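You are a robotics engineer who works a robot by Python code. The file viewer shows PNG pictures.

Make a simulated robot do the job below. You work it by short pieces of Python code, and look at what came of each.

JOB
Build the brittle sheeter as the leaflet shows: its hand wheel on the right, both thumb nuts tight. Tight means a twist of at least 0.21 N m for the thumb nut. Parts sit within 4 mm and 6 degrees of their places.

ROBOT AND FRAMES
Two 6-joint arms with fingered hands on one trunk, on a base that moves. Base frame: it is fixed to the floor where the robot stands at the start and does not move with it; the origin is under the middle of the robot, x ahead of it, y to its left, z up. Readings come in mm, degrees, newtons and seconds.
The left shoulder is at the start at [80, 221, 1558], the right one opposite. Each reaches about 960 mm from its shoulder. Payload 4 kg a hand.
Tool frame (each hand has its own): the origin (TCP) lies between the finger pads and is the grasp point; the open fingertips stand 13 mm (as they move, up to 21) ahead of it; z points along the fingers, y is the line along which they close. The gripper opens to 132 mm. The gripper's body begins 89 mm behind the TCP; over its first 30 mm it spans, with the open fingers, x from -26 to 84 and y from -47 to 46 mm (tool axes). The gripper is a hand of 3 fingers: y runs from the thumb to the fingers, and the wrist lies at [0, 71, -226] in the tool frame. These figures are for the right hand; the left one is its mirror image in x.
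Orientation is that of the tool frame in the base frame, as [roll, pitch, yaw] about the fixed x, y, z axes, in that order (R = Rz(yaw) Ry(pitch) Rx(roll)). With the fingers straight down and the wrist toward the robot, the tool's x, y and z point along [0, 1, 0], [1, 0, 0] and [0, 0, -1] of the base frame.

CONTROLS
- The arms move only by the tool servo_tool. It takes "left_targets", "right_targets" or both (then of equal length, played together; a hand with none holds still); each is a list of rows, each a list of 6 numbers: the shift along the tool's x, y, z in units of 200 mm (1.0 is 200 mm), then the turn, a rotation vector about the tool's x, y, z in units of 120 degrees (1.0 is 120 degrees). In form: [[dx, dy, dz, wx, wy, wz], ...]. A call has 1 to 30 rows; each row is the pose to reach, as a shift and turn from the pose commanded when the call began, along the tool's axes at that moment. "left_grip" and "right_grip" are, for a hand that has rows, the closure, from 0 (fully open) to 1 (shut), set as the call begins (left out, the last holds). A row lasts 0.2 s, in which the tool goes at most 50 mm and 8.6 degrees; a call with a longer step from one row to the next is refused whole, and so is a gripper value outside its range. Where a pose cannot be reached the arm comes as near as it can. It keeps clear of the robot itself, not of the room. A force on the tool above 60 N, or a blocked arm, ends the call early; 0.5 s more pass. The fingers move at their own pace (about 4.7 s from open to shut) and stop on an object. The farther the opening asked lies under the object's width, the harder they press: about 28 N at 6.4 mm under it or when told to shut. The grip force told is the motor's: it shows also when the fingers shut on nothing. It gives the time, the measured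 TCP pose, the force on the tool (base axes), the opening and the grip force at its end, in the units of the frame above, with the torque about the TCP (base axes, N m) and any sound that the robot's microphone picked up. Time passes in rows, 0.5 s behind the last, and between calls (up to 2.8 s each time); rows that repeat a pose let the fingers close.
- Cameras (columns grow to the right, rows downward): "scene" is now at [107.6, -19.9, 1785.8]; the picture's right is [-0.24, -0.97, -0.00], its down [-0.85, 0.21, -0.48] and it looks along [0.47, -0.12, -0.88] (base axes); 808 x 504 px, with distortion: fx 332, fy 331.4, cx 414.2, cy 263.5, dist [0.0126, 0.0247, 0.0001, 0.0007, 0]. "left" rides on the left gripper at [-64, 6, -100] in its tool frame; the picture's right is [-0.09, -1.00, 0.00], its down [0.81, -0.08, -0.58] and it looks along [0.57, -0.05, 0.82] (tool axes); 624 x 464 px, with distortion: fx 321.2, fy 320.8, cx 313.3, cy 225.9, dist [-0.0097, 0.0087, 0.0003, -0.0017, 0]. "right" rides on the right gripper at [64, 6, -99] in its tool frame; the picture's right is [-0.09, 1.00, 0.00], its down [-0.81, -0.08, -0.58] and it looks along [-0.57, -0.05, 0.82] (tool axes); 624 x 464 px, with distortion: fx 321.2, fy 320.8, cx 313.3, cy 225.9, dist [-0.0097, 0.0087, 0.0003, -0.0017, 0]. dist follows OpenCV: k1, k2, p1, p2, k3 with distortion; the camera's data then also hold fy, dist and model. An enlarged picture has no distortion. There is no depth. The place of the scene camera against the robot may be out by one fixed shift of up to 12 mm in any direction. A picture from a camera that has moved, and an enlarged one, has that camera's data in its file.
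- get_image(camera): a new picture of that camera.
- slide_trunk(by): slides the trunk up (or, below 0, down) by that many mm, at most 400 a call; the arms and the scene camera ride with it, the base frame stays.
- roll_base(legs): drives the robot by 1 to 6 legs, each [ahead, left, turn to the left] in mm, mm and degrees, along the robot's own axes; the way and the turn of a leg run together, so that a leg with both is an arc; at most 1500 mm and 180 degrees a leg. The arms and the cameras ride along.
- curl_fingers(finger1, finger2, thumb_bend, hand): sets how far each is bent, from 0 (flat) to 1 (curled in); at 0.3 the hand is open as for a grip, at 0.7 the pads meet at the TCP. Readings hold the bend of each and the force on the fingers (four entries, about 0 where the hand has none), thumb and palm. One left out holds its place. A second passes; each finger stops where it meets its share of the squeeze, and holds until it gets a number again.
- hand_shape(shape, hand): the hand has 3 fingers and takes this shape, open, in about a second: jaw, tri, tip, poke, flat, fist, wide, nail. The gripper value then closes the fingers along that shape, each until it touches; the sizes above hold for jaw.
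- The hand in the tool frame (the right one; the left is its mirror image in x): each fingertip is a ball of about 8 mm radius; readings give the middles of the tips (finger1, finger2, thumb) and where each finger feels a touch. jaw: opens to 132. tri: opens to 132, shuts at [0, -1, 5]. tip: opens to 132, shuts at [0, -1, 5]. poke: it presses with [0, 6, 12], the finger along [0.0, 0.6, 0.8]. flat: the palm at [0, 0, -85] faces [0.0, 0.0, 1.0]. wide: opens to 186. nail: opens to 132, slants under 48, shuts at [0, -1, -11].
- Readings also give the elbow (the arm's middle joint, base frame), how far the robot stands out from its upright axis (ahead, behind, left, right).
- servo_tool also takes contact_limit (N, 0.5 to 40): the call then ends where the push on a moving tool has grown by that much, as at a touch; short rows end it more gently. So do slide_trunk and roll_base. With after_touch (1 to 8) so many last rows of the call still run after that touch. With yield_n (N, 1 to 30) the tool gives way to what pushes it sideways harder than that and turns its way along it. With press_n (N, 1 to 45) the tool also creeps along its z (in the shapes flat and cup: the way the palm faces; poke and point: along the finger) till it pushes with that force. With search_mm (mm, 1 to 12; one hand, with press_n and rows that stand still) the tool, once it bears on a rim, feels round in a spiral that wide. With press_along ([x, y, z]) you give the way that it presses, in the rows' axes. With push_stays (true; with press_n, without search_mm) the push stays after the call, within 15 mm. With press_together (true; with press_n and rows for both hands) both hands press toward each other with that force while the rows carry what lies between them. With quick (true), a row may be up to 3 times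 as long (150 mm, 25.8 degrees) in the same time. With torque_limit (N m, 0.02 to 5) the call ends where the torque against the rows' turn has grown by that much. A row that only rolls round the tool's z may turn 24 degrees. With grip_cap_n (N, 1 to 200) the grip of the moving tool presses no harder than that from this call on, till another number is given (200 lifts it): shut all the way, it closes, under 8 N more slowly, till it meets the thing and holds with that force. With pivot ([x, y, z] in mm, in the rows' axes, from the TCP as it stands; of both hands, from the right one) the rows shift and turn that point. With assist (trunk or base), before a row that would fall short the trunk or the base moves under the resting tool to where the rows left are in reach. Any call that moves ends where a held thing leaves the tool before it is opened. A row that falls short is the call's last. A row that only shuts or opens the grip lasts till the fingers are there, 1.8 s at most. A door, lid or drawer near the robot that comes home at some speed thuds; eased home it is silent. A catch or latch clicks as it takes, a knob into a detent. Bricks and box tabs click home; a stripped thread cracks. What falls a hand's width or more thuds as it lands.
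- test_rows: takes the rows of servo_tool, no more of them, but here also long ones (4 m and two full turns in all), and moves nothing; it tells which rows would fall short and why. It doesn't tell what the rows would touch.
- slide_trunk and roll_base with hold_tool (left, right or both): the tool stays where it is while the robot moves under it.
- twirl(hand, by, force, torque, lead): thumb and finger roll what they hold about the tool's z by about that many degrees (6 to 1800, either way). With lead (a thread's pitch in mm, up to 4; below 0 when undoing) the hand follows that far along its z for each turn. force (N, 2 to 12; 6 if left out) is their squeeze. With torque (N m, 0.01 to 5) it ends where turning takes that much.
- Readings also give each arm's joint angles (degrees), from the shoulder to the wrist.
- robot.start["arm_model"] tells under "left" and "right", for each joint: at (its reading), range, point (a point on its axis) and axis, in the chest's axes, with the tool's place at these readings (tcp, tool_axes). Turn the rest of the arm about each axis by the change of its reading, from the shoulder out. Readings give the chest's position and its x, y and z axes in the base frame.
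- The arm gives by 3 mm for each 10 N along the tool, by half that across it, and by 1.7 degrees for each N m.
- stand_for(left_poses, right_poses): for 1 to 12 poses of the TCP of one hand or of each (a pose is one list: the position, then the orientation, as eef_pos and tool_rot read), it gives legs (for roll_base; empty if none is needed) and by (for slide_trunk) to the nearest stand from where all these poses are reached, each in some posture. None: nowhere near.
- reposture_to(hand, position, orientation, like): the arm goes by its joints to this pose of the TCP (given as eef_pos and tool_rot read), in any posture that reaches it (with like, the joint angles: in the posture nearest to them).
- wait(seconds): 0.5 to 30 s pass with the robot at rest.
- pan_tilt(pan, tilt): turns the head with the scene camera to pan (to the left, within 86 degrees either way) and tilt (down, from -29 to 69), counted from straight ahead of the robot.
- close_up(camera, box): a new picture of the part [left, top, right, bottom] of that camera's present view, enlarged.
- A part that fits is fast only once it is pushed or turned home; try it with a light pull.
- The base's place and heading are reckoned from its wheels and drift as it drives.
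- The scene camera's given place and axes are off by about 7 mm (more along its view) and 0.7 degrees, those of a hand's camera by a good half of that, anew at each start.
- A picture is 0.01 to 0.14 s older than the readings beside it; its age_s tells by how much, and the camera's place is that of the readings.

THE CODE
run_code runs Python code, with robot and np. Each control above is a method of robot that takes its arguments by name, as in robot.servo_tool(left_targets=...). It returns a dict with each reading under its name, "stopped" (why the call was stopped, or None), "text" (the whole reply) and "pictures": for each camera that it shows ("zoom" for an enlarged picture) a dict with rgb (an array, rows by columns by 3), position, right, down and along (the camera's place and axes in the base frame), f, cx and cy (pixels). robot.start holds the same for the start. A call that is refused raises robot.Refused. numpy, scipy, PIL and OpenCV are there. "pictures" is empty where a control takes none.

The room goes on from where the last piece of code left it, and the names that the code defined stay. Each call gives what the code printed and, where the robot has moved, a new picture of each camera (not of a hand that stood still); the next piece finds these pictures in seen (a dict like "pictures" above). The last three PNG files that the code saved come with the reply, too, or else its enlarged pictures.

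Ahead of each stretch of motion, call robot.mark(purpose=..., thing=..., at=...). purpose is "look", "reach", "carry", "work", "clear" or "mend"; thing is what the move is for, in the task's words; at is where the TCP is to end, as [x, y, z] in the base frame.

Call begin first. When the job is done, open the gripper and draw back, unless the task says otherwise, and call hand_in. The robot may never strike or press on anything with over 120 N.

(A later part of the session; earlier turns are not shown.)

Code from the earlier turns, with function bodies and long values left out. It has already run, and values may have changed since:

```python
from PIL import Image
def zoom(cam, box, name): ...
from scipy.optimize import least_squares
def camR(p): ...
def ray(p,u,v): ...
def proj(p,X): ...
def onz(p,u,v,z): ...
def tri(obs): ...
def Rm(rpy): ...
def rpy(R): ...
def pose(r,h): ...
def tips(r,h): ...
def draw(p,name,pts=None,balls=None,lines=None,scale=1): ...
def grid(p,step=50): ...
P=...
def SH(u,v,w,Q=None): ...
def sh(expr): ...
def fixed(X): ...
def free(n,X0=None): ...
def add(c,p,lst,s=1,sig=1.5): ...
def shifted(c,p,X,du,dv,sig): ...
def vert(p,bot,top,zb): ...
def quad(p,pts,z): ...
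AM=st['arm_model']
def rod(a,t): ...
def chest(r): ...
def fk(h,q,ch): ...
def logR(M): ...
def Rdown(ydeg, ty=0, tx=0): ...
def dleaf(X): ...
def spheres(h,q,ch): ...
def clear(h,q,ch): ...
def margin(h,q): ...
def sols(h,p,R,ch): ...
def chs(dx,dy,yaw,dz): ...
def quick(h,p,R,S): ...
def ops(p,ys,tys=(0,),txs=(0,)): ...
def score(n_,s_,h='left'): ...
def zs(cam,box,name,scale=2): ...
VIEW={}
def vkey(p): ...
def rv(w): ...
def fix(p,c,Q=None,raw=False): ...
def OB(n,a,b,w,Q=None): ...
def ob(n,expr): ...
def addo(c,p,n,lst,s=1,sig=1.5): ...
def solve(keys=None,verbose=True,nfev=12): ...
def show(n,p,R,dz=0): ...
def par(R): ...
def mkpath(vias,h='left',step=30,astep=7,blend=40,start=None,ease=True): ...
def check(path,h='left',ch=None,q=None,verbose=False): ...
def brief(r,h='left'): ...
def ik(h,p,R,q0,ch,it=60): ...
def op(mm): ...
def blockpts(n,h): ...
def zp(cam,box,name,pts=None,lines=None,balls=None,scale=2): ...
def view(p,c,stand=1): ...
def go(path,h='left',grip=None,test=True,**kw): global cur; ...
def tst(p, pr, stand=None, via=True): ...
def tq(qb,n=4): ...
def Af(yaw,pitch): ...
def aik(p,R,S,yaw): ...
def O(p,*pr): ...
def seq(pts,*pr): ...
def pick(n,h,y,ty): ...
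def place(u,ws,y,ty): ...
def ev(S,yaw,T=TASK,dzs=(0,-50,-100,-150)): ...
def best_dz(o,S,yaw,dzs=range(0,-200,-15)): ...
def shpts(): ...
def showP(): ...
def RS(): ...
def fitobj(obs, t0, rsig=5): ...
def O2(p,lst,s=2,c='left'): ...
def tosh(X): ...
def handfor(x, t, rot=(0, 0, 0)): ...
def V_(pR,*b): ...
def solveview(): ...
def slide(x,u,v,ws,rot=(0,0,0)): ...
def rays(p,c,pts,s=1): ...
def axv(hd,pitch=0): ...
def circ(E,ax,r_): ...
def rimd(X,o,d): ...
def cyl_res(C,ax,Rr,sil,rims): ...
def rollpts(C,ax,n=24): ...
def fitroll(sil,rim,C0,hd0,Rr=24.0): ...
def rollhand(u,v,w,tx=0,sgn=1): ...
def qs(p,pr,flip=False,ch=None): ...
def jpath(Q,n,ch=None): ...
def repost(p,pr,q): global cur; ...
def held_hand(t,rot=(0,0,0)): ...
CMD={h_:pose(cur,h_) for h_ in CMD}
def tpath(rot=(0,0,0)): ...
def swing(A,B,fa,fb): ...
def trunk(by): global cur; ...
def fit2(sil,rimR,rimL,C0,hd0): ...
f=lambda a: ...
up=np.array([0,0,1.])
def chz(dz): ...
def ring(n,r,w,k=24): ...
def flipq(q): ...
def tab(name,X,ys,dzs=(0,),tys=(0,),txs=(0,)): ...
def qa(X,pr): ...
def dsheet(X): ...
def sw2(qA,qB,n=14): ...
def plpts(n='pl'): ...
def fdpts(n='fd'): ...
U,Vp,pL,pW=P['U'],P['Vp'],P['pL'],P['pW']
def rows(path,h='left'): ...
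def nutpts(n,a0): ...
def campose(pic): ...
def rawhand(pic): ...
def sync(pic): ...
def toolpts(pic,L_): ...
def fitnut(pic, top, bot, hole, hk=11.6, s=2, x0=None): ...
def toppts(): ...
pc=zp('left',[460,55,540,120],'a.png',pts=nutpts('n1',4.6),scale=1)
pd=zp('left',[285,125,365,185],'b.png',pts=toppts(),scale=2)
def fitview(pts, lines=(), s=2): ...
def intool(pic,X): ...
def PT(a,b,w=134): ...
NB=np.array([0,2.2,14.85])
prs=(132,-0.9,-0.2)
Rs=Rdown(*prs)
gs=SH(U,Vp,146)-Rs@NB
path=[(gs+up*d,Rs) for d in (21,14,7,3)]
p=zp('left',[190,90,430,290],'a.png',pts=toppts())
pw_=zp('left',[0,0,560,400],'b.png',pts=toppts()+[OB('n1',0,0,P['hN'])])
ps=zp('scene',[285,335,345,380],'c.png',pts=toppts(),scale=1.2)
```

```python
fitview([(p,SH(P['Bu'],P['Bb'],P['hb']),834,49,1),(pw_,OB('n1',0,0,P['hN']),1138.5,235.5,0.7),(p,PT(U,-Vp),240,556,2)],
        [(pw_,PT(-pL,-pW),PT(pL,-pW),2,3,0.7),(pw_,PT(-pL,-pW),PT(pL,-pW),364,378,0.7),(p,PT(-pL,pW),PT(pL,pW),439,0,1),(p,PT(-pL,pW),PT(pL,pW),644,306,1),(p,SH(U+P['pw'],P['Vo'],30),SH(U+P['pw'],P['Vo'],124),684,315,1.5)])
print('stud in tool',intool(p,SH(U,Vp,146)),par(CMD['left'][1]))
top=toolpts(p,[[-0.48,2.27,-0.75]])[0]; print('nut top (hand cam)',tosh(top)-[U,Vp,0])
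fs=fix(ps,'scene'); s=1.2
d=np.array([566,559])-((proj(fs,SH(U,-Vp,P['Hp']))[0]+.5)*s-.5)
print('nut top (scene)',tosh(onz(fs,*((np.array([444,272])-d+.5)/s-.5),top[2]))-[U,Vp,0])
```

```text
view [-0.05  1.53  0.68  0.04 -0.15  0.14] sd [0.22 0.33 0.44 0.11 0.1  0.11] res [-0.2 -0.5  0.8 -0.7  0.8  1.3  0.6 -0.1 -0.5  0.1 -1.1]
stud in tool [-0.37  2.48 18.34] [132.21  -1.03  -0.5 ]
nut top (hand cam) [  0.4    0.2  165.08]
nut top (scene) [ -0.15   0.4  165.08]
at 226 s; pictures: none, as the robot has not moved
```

```python
p0,R0=CMD['left']; p0=p0+RS()@np.array([-0.15,-0.3,0])
path=[(p0-up*d,R0) for d in np.arange(1.5,15.1,1.5)]
r=go(path,contact_limit=3)
p=zp('left',[190,90,430,290],'a.png',pts=toppts())
pw_=zp('left',[0,0,560,400],'b.png',pts=toppts()+[OB('n1',0,0,P['hN'])])
ps=zp('scene',[285,335,345,380],'c.png',pts=toppts(),scale=1.2)
print(tosh(rawhand(p)[0]))
```

```text
t 228.6 stopped stopped in row 10 (left hand): the force on the tool changed by as much as was asked; the commanded pose now lies on the row's line, as far along as the tool got | pos [ 519.9  -40.1 1015.1] par [132.1  -1.   -0.5] | err [0.28 0.39 3.34] [-0.02  0.02 -0.11]
  F [-0.2, 1.2, -1.2] M [-0.01, 0.0, -0.01] open 18.6 grip 10.1 ff [6.9, 3.9, 0.0, 0.0, 8.9, 0.0] tips [[-12.9, 19.2, 5.6], [11.8, 18.1, 4.2], [-0.5, -16.6, 3.7]]
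  q [-4.1, -26.3, 0.0, 127.2, 15.7, -64.4, 154.0] chest [129.2, -86.7, 1568.5]
   left_touch [[-10.0, 14.7, 5.8], [8.2, 13.7, 5.3], [-2.1, -10.6, 3.9]]
   left joints allow a turn about the tool's z of [80.0, -10.0]
   stops so far 2
   stopped in row 10 (left hand) the force on the tool changed by as much as was asked; the commanded pose now lies on the row's line, as far along as the tool got
[ 68.99  24.66 153.34]
at 229 s; pictures: scene, left, a.png, b.png, c.png
```

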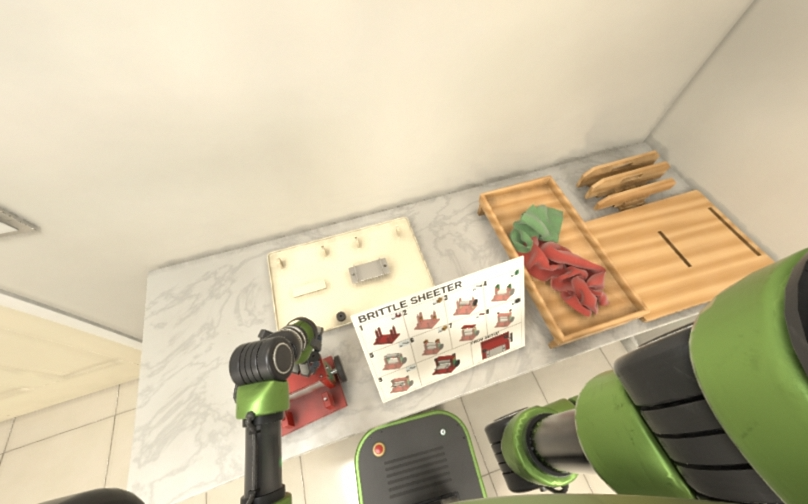

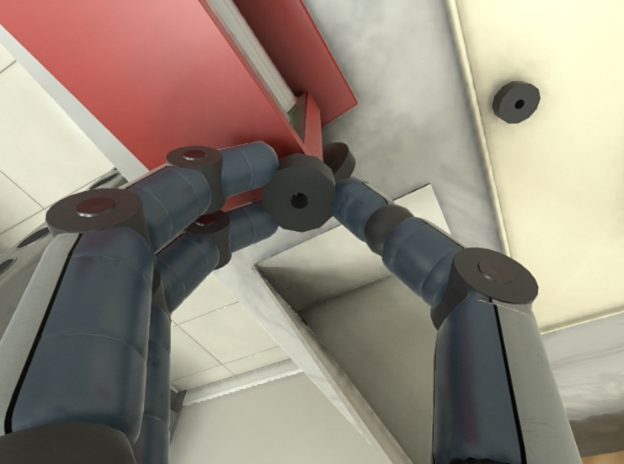

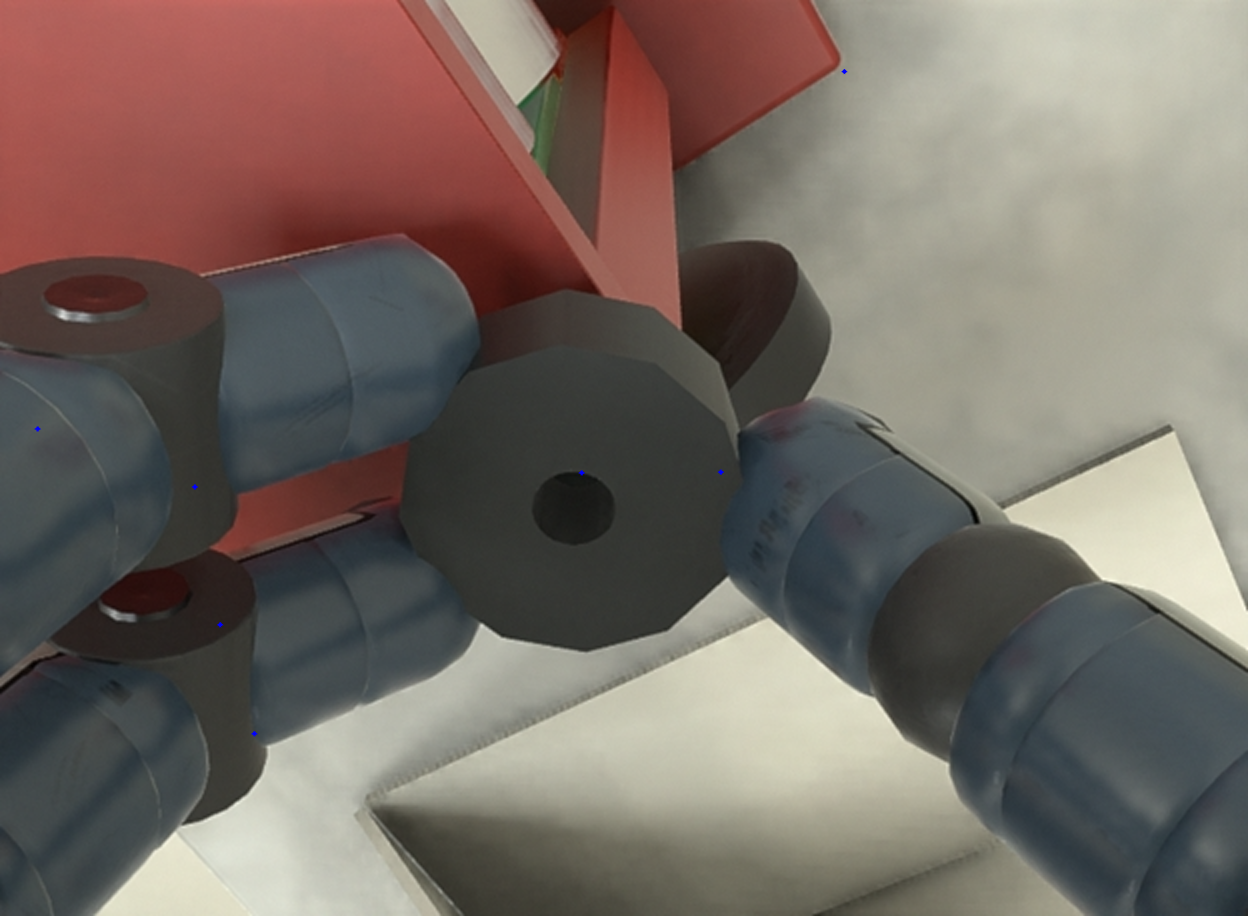

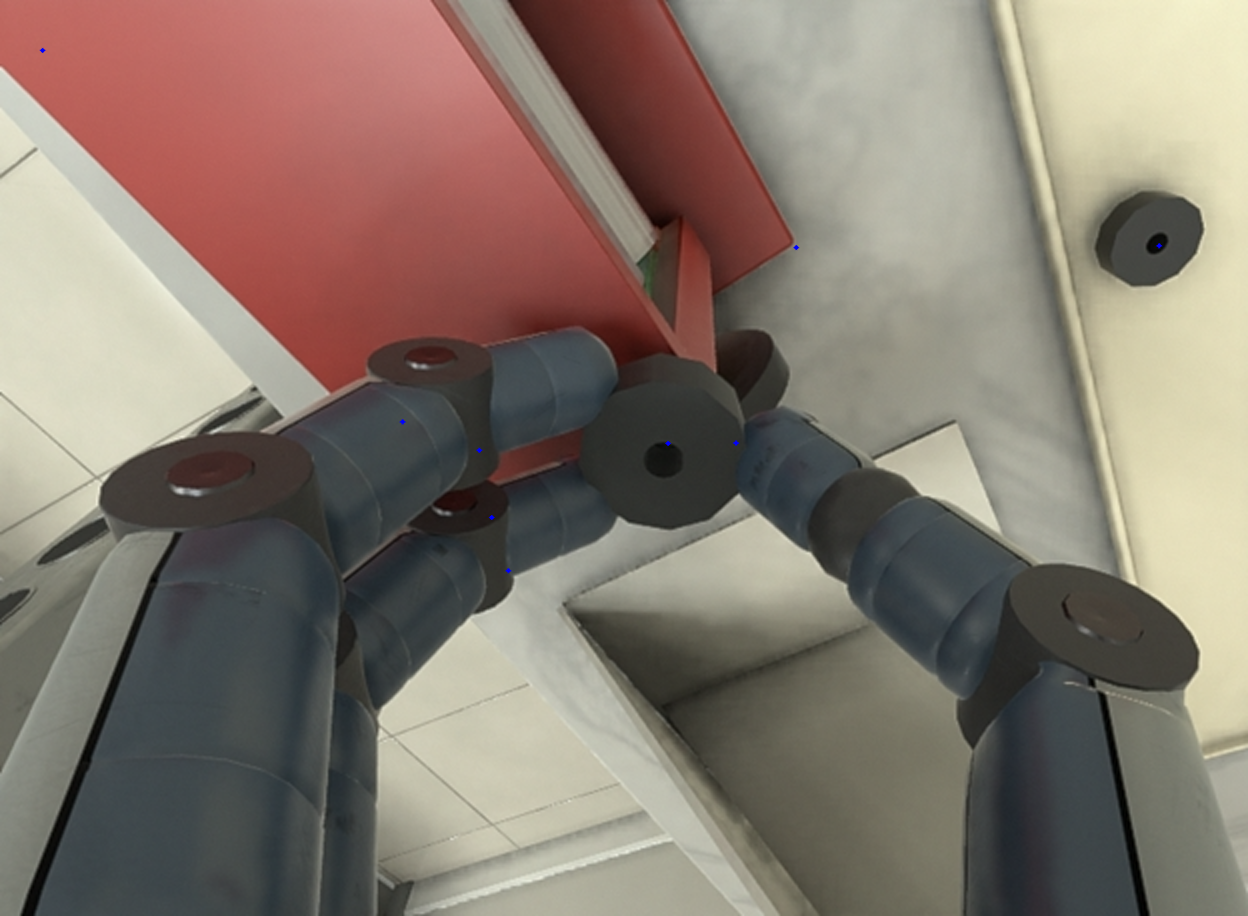

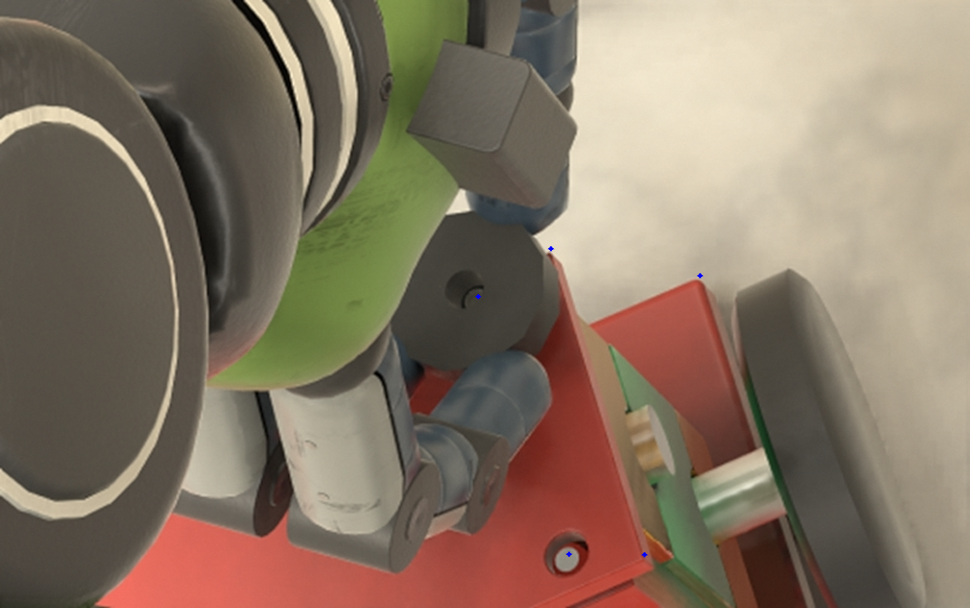

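```python
fitview([(p,SH(P['Bu'],P['Bb'],P['hb']),842,67,1),(pw_,OB('n1',0,0,P['hN']),1157,243,0.7)],
        [(pw_,PT(-pL,-pW),PT(pL,-pW),0,67,0.7),(pw_,PT(-pL,-pW),PT(pL,-pW),330,394,0.7),(p,PT(-pL,pW),PT(pL,pW),397,0,1),(p,PT(-pL,pW),PT(pL,pW),603,295,1),(p,SH(U+P['pw'],P['Vo'],30),SH(U+P['pw'],P['Vo'],124),680,315,1.5)])
print('stud in tool',intool(p,SH(U,Vp,146)),par(CMD['left'][1]),tosh(CMD['left'][0]))
p0,R0=CMD['left']; y0=par(R0)[0]
AX=np.array([-0.3,2.5,5.0]); c0=p0+R0@AX
path=[]
for i in range(1,10):
    f=max(0,1-i/4); R=Rdown(y0-8*i,par(R0)[1]*f,par(R0)[2]*f); path.append((c0-up*(0.5*min(1,i/2)+0.2*i/9)-R@AX,R))
check(path)
robot.mark(purpose='work',thing='thumb nut (right)',at=(p0-up*4).tolist())
r=go(path,torque_limit=0.15)
p=zp('left',[190,90,430,290],'a.png',pts=toppts())
ps=zp('scene',[285,335,345,380],'c.png',pts=toppts(),scale=1.2)
print(tosh(rawhand(p)[0]))
```

```text
view [-0.45 -0.59 -0.22 -0.09 -0.13 -0.01] sd [0.2  0.42 0.42 0.12 0.1  0.11] res [-0.2 -0.1  0.7 -0.1  0.4  0.3 -0.2 -0.8  0.5]
stud in tool [-0.02  2.44  7.14] [132.06  -0.96  -0.46] [ 69.65  24.31 153.12]
Traceback (most recent call last):
  File "code155", line 9, in <module>
    check(path)
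    ~~~~~^^^^^^
  File "code28", line 37, in check
    q2,e=ik(h,p,R,q,ch); cl=clear(h,q2,ch); dq=np.abs(q2-q).max(); q=q2
         ~~^^^^^^^^^^^^
  File "code29", line 5, in ik
    pp,RR,pts,axs=fk(h,q,ch); e=np.r_[p-pp,200*logR(R@RR.T)]; n=np.linalg.norm(e)
                  ~~^^^^^^^^
  File "code16", line 11, in fk
    pts.append(R@PT[h][i]+t); axs.append(R@AX[h][i])
                 ~~^^^
TypeError: 'function' object is not subscriptable
at 229 s; pictures: none, as the robot has not moved
```

```python
TP=PT; NAX=AX
AX={h_:[np.array(a)/max(np.linalg.norm(a),1e-9) for a in AM[h_]['axis']] for h_ in AM}; PT={h_:np.array(AM[h_]['point']) for h_ in AM}
check(path)
robot.mark(purpose='work',thing='thumb nut (right)',at=(p0-up*4).tolist())
r=go(path,torque_limit=0.15)
p=zp('left',[190,90,430,290],'a.png',pts=toppts())
ps=zp('scene',[285,335,345,380],'c.png',pts=toppts(),scale=1.2)
print(tosh(rawhand(p)[0]))
```

```text
rows 9 ik_err 0.1 leaflet 60 limit 5.0 maxdq 11
t 230.9 stopped None | pos [ 517.8  -40.  1015.1] par [60.   0.   0.2] | err [0.55 0.1  0.2 ] [-0.17  0.1  -0.06]
  F [-0.5, 1.7, -0.4] M [0.01, 0.0, 0.06] open 18.5 grip 10.4 ff [6.2, 4.7, 0.0, 0.0, 9.1, 0.1] tips [[-12.2, 20.2, 5.2], [11.8, 18.1, 4.2], [0.6, -15.8, 3.9]]
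  q [5.1, -14.7, 0.0, 118.6, 41.7, -110.2, 87.8] chest [129.4, -86.9, 1568.5]
   left_touch [[-8.0, 14.7, 5.1], [7.5, 12.3, 4.0], [-1.5, -9.8, 4.3]]
   left joints allow a turn about the tool's z of [0.0, -80.0]
   stops so far 2
[ 71.12  21.41 152.49]
at 231 s; pictures: scene, left, a.png, c.png
```

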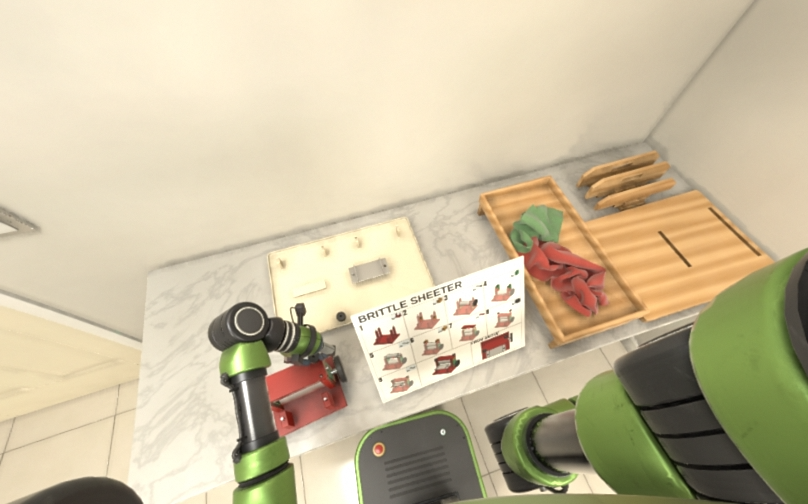

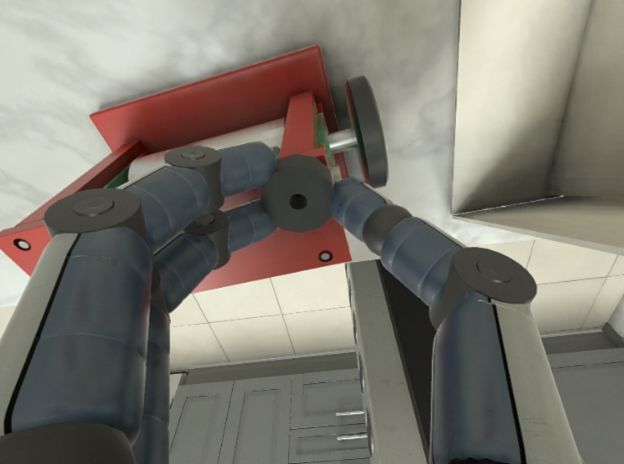

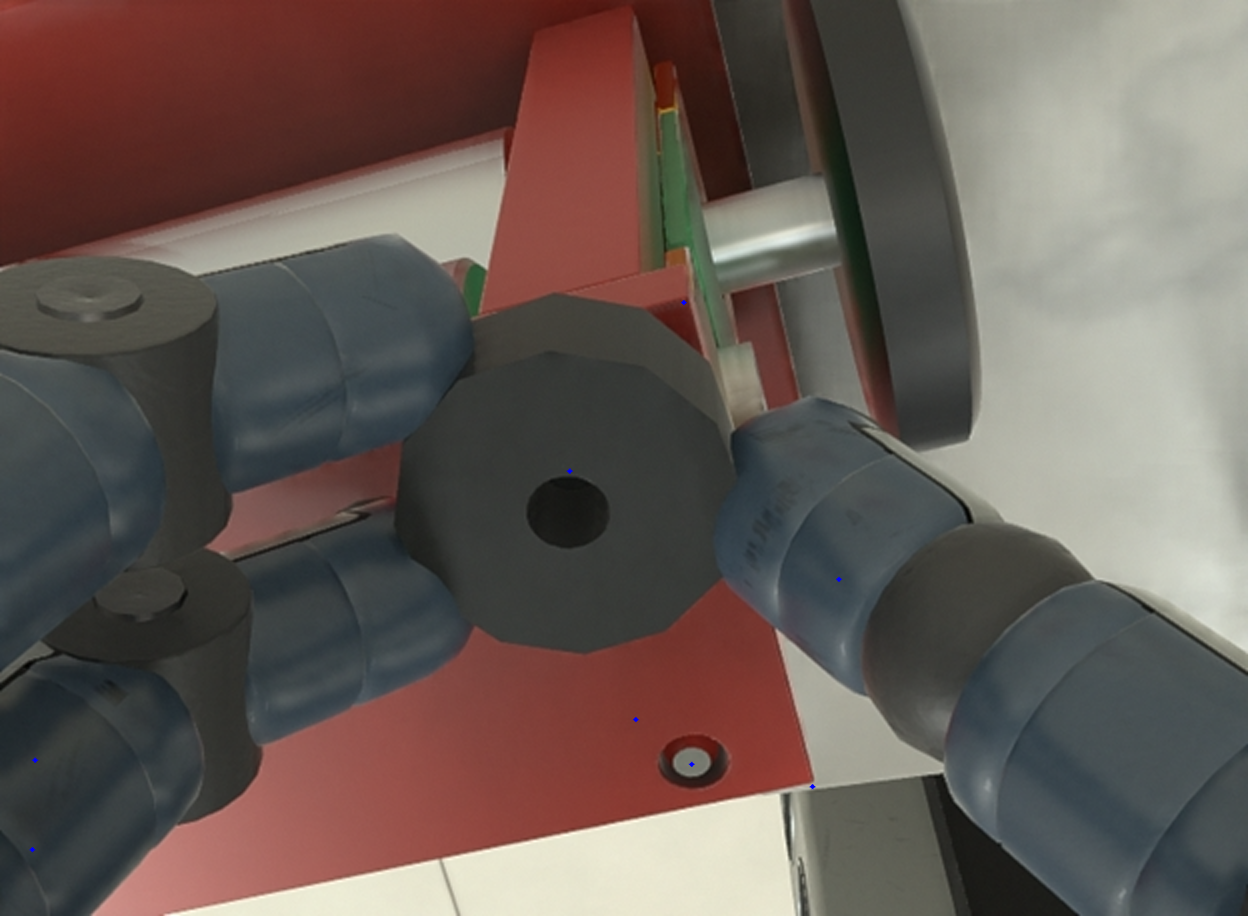

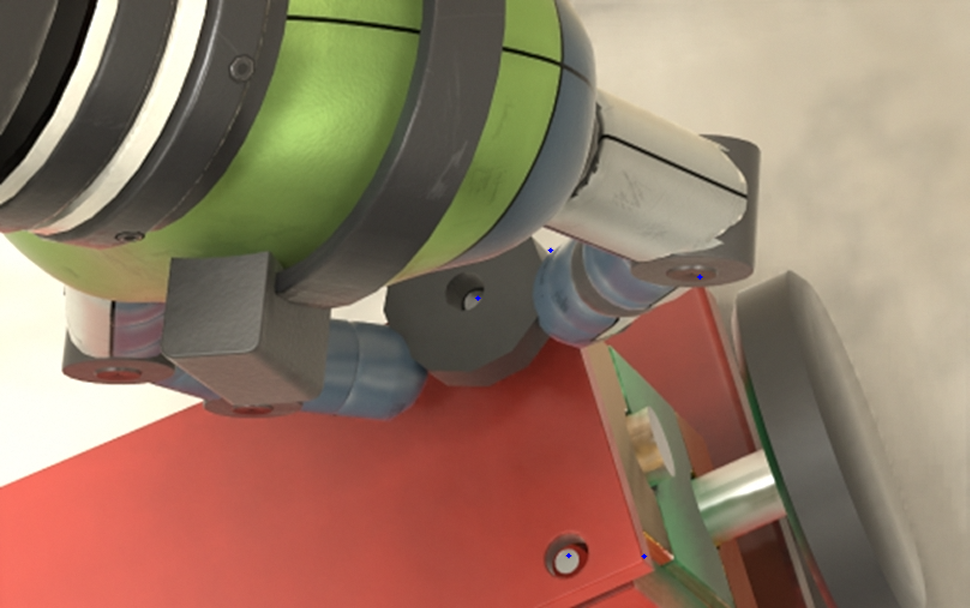

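```python
fitview([(p,SH(U,-Vp,P['Hp']),691,762,1),(p,TP(pL,-pW),813,783,1),(p,TP(pL,pW),687,299,1.5)])
print('stud in tool',intool(p,SH(U,Vp,146)),par(CMD['left'][1]),tosh(CMD['left'][0]))
p0,R0=CMD['left']; c1=SH(U,Vp,tosh(p0)[2])
off0=R0.T@(c1-p0); off1=np.array([0,0.6,0])
path=[]
for a,f in ((0,0),(0,0),(8,0.3),(28,0.7),(50,1),(68,1),(74,1)):
    R=R0@rv([0,0,-a]); path.append((c1-R@(off0*(1-f)+off1*f),R))
check(path)
r=go(path,grip=op(29))
p=zp('left',[190,90,430,290],'a.png',pts=toppts())
ps=zp('scene',[285,335,345,380],'c.png',pts=toppts(),scale=1.2)
print(tosh(rawhand(p)[0]))
```

```text
view [-0.13  0.21  0.17 -0.    0.01  0.05] sd [0.45 0.21 0.66 0.15 0.15 0.13] res [ 0.6 -0.4 -0.   0.4 -0.7  0. ]
stud in tool [-0.08  3.19  6.66] [60.    0.02  0.14] [ 70.93  21.24 152.67]
rows 7 ik_err 0.1 leaflet 62 limit 4.9 maxdq 20
t 233.5 stopped None | pos [ 518.2  -38.9 1015.2] par [134.   -0.1   0.3] | err [-0.81 -0.2   0.07] [-0.04 -0.37  0.  ]
  F [0.4, 0.3, 0.4] M [0.04, -0.01, -0.01] open 27.0 grip 0.0 ff [0.0, 0.0, 0.0, 0.0, 0.0, 0.0] tips [[-12.0, 21.9, 5.0], [11.9, 22.6, 6.3], [0.2, -23.6, 4.3]]
  q [-3.5, -27.2, 0.0, 127.6, 15.9, -63.1, 155.2] chest [129.0, -87.0, 1568.5]
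   left joints allow a turn about the tool's z of [80.0, -10.0]
   stops so far 2
[ 70.25  21.08 152.85]
at 234 s; pictures: scene, left, a.png, c.png
```

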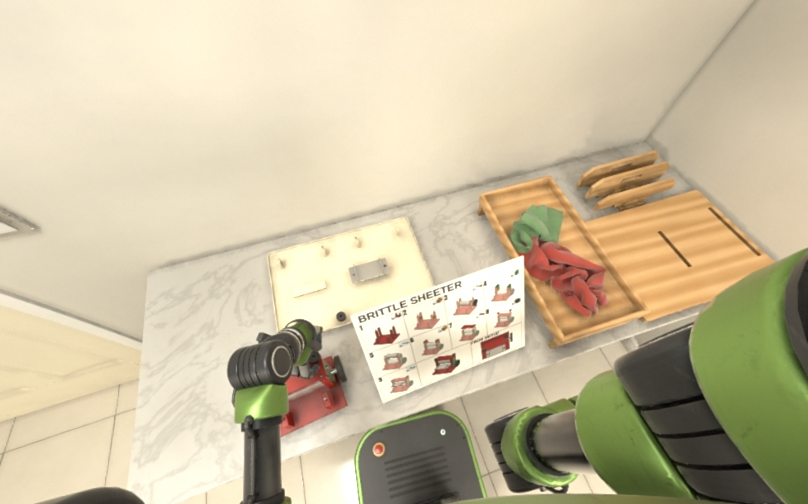

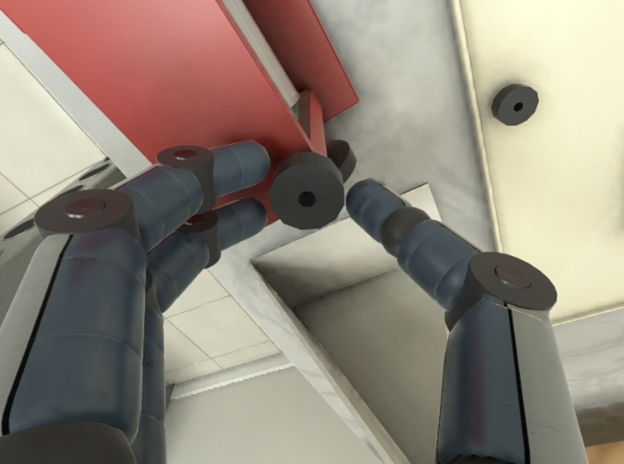

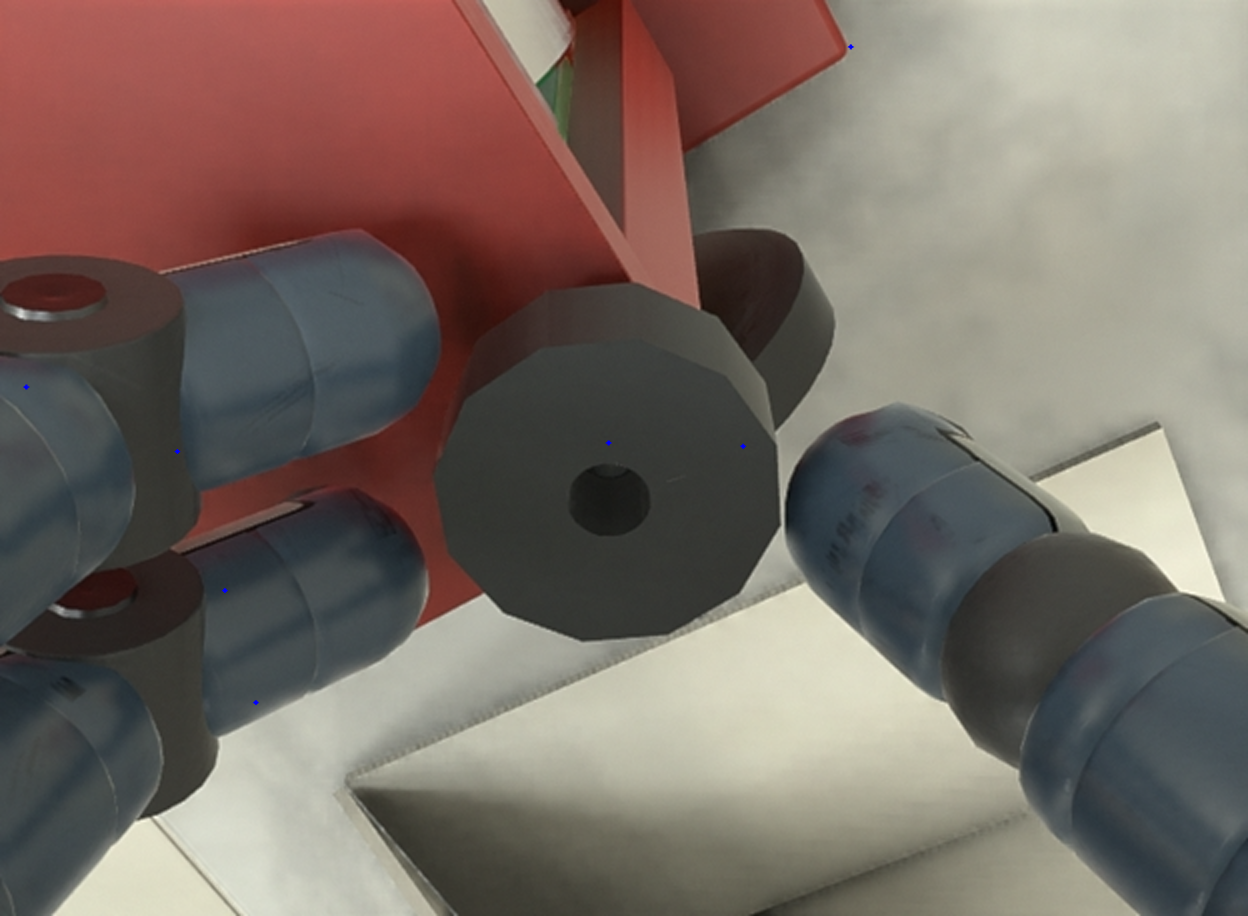

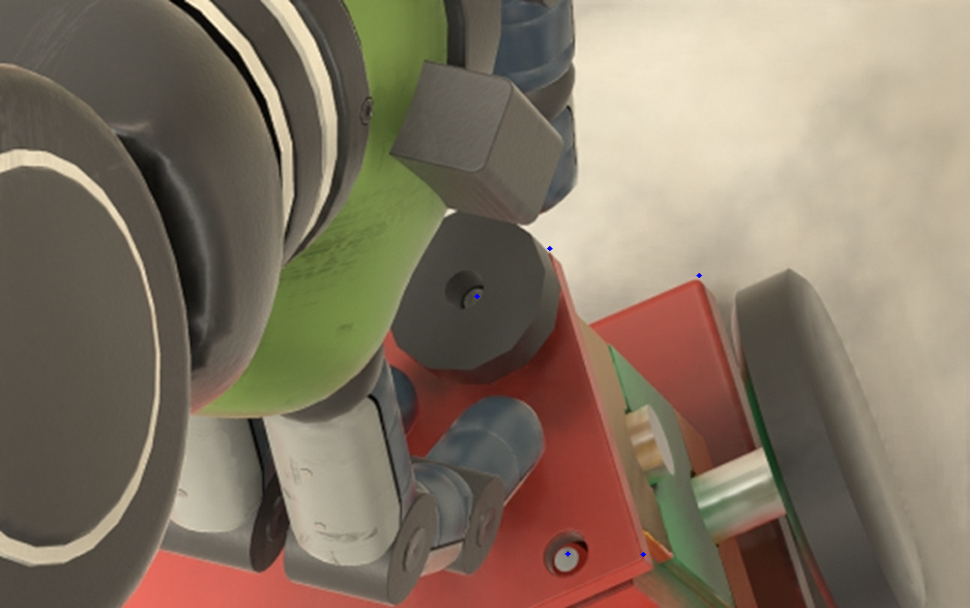

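```python
xn=fitnut(p,{0:(637,338),1:(723,373),2:(774,439),3:(780,519),4:(742,589),5:(670,634),6:(581,642),7:(499,611),8:(445,549),9:(436,470),10:(469,396),11:(543,347)},{0:(635,282),1:(716,314),11:(549,289)},(609,499.5),hk=11.2)
cur=robot.twirl(hand='left',by=360,force=8,torque=0.3,lead=1.0); print(cur['text'])
CMD['left']=pose(cur,'left')
p=zp('left',[190,90,430,290],'a.png',pts=toppts())
ps=zp('scene',[285,335,345,380],'c.png',pts=toppts(),scale=1.2)
print(tosh(rawhand(p)[0]),par(rawhand(p)[1]))
```

```text
nut in tool [-1.18  0.05  0.29 -0.5   1.    4.19] sd [0.18 0.04 0.33 0.53 0.5  0.26] rms 0.99
clock: 276.1
left_eef_pos: [518.7, -38.3, 1014.3]
left_tool_rot: [-179.6, 0.5, -165.9]
left_ft_force: [-0.7, -1.1, 0.4]
left_mean force: [-1.13, 0.07, -0.65]
left_moment: [-0.01, 0.03, 0.0]
left_opening: 24.3
left_grip_force: 0.0
left_shape: tip
left_bend: [0.64, 0.64, 0.62]
left_finger forces: [0.0, 0.4, 0.1, 0.0, 0.3, 0.0]
left_fingertips: [[-12.0, 19.1, 4.5], [11.7, 17.2, 4.4], [0.0, -21.3, 3.5]]
left_touch: [-, [6.6, 11.0, 6.7], [-1.5, -12.6, 3.7]]
left_joint angles: [4.3, -23.3, 0.0, 124.8, 34.6, -80.2, 120.2]
left_elbow: [166.9, 126.2, 1208.8]
right_eef_pos: [-13.2, -588.0, 948.4]
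right_tool_rot: [-179.9, -0.1, 69.9]
right_ft_force: [-0.7, 0.2, 0.5]
right_mean force: [0.04, 0.13, -0.05]
right_moment: [-0.02, 0.01, -0.01]
right_opening: 132.0
right_grip_force: 0.1
right_shape: jaw
right_bend: [0.3, 0.3, 0.3]
right_finger forces: [0.0, 0.1, 0.0, 0.0, 0.0, 0.0]
right_fingertips: [[11.7, 74.2, 4.7], [-12.3, 74.1, 5.7], [0.6, -74.8, 4.2]]
right_joint angles: [83.9, -12.2, 0.0, 105.4, -40.1, -96.4, -87.5]
right_elbow: [133.4, -279.9, 1193.4]
trunk travel left (down, up): [-820.0, 20.0]
robot x, y, heading: [126.4, -86.0, -20.3]
stands out: [425.0, 290.0, 297.0, 561.0]
chest position: [129.1, -87.1, 1568.5]
chest axes: [[0.9388, -0.3445, -0.0005], [0.3445, 0.9388, 0.0004], [0.0003, -0.0006, 1.0]]
head pan, tilt: [-14.0, 61.0]
stops so far: 2
fingers rolled: 360.0
strokes: 8
[ 68.84  22.45 151.06] [103.98  -0.46   0.3 ]
at 276 s; pictures: scene, left, a.png, c.png
```

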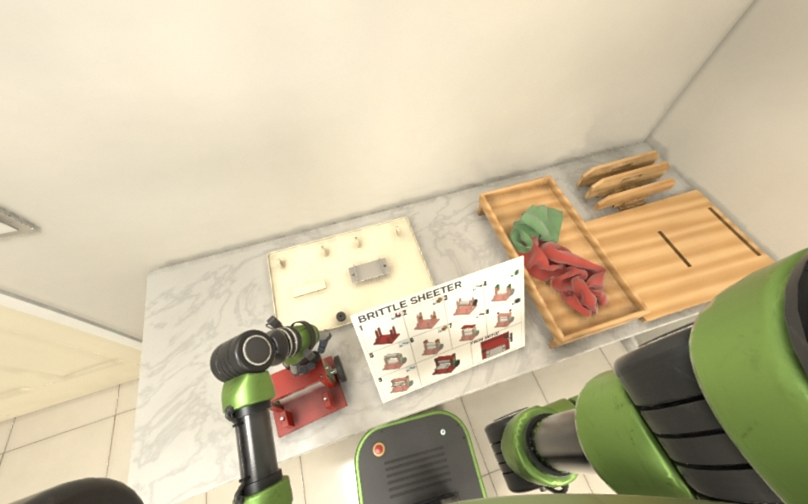

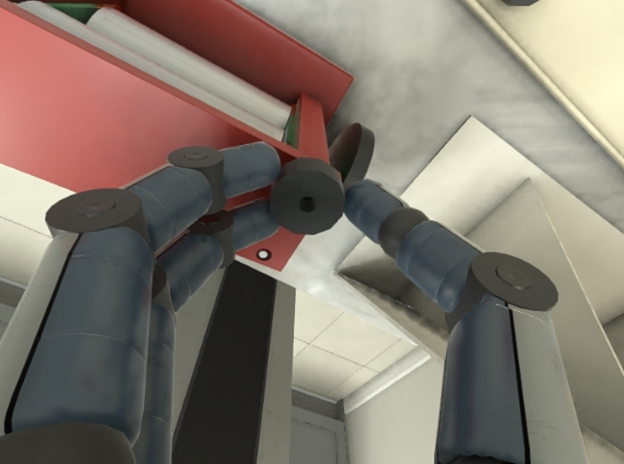

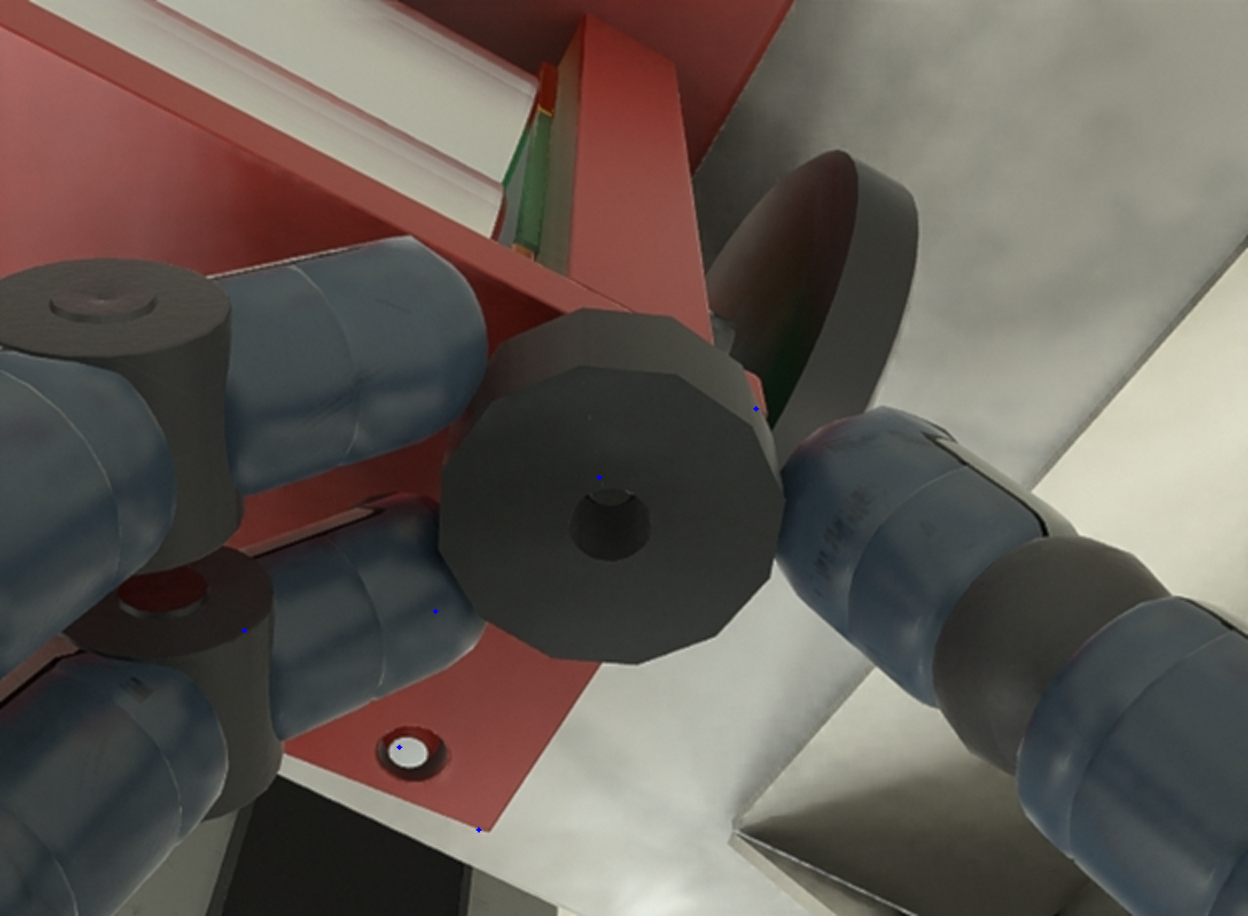

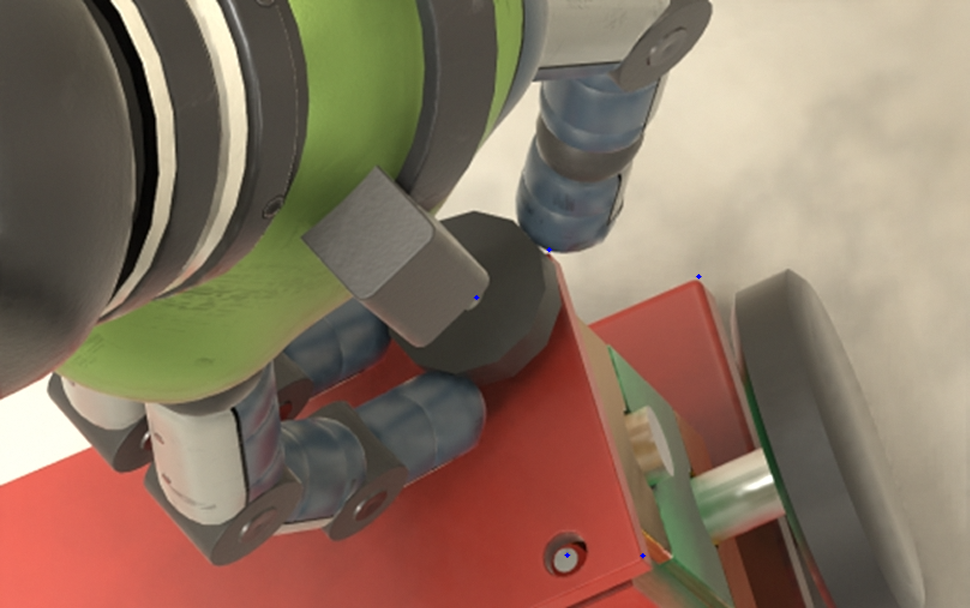

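```python
fitview([(p,SH(U,-Vp,P['Hp']),408,752,1),(p,TP(pL,-pW),490,833,1),(p,SH(U+P['pw'],P['Vo'],P['hb']),676,60,2),(p,SH(U-P['pw'],P['Vo'],P['hb']),586,14,2)],[(p,TP(-pL,pW),TP(pL,pW),0,24,1)])
print('stud in tool',intool(p,SH(U,Vp,146)),par(CMD['left'][1]),tosh(CMD['left'][0]))
xn=fitnut(p,{0:(581,366),1:(673,373),2:(748,423),3:(785,496),4:(770,576),5:(716,636),6:(636,664),7:(549,657),8:(477,614),9:(439,544),10:(444,466),11:(497,399)},{0:(585,309),1:(672,315),11:(504,341)},(610,525),hk=11.2)
print('nut top',tosh(toolpts(p,[xn[:3]])[0]))
pd=zp('left',[292,193,324,217],'a.png',scale=1.5)
im=pd['rgb'].astype(float); Image.fromarray(np.clip(im*2.5,0,255).astype(np.uint8)).resize((936,687)).save('a.png')
```

```text
view [ 0.28  1.17  0.05 -0.01 -0.01 -0.04] sd [0.34 0.21 0.49 0.13 0.12 0.13] res [ 0.7 -0.3 -0.9  0.3 -0.1  0.5  0.3 -0.7  0. ]
stud in tool [ 0.28 -0.24  5.11] [104.    -0.49   0.36] [ 67.64  22.54 151.11]
nut in tool [  0.8   -0.23  -0.32   0.08   1.41 -14.1 ] sd [0.19 0.04 0.33 0.53 0.5  0.26] rms 0.81
nut top [ 68.17  21.89 151.43]
at 276 s; pictures: a.png
```

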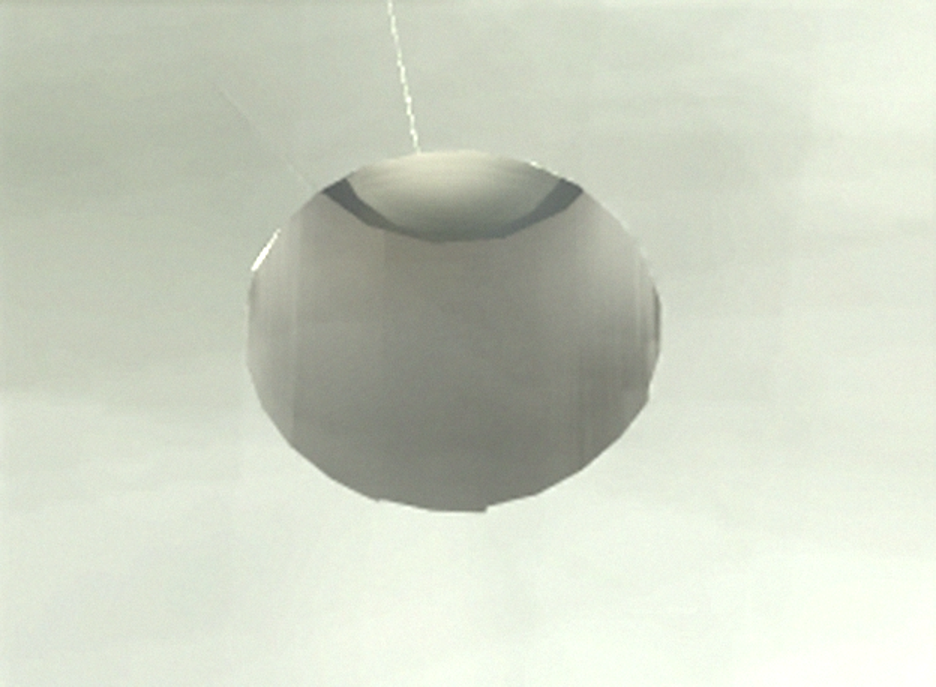

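```python
def back(ang,off0,off1,opn=29,dz=0):
    # open, turn the hand back about the nut; the nut goes from off0 to off1 in the tool frame
    p0,R0=CMD['left']; c=p0+R0@off0; n=int(np.ceil(ang/21)); path=[(p0,R0)]
    for i in range(1,n+1):
        f=min(1,i/2); R=R0@rv([0,0,-ang*i/n]); path.append((c-R@(off0*(1-f)+off1*f)+R0[:,2]*dz*i/n,R))
    return go(path,grip=op(opn),test=False)
def fwd(ang,off,cap=10,tl=0.15,stp=16,lead=1.0):
    p0,R0=CMD['left']; c=p0+R0@off; n=int(np.ceil(ang/stp)); path=[(p0,R0)]*2
    for i in range(1,n+1):
        a=ang*i/n; R=R0@rv([0,0,a]); path.append((c-R@off+R0[:,2]*lead*a/360,R))
    return go(path,grip=1.0,grip_cap_n=cap,torque_limit=tl,test=False)
OFF=np.array([0,1.6,0])
def bore(name='b.png'):
    pd=robot.close_up(camera='left',box=[279,185,327,221])['pictures']['zoom']; im=pd['rgb'].astype(float)
    Image.fromarray(np.clip(im*2.3,0,255).astype(np.uint8)).save(name); return pd
r=back(34,np.array([0.3,-0.2,0]),OFF)
r=fwd(80,OFF)
p=zp('left',[190,90,430,290],'a.png',pts=toppts()); pd=bore()
```

```text
t 277.5 stopped None | pos [ 521.3  -39.4 1014.6] par [138.   -0.1   0.8] | err [ 1.59 -0.12  1.02] [-0.23 -0.1  -0.  ]
  F [0.2, -0.9, -0.2] M [-0.03, 0.02, 0.03] open 29.2 grip 0.1 ff [0.0, 0.1, 0.0, 0.0, 0.1, 0.0] tips [[-11.9, 22.0, 5.2], [12.2, 21.5, 5.6], [0.2, -23.7, 4.1]]
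  q [-4.0, -27.3, 0.0, 127.3, 13.2, -61.2, 159.9] chest [129.0, -87.0, 1568.5]
   left joints allow a turn about the tool's z of [80.0, 0.0]
   stops so far 2
t 280.2 stopped None | pos [ 518.8  -39.8 1012.7] par [58.1 -0.5 -0.2] | err [ 0.65 -0.19 -0.95] [0.21 0.06 0.1 ]
  F [-0.6, -0.5, 0.1] M [0.0, -0.03, 0.01] open 18.7 grip 6.5 ff [3.4, 4.4, 0.0, 0.0, 7.7, 0.0] tips [[-12.7, 16.4, 5.0], [12.1, 18.5, 5.4], [0.4, -17.6, 2.8]]
  q [5.2, -14.6, 0.0, 118.3, 41.2, -110.8, 85.6] chest [129.5, -87.1, 1568.5]
   left_touch [[-6.8, 11.9, 4.7], [7.2, 14.0, 5.0], [-0.4, -10.8, 3.7]]
   left joints allow a turn about the tool's z of [0.0, -80.0]
   stops so far 2
at 280 s; pictures: scene, left, a.png, b.png
```

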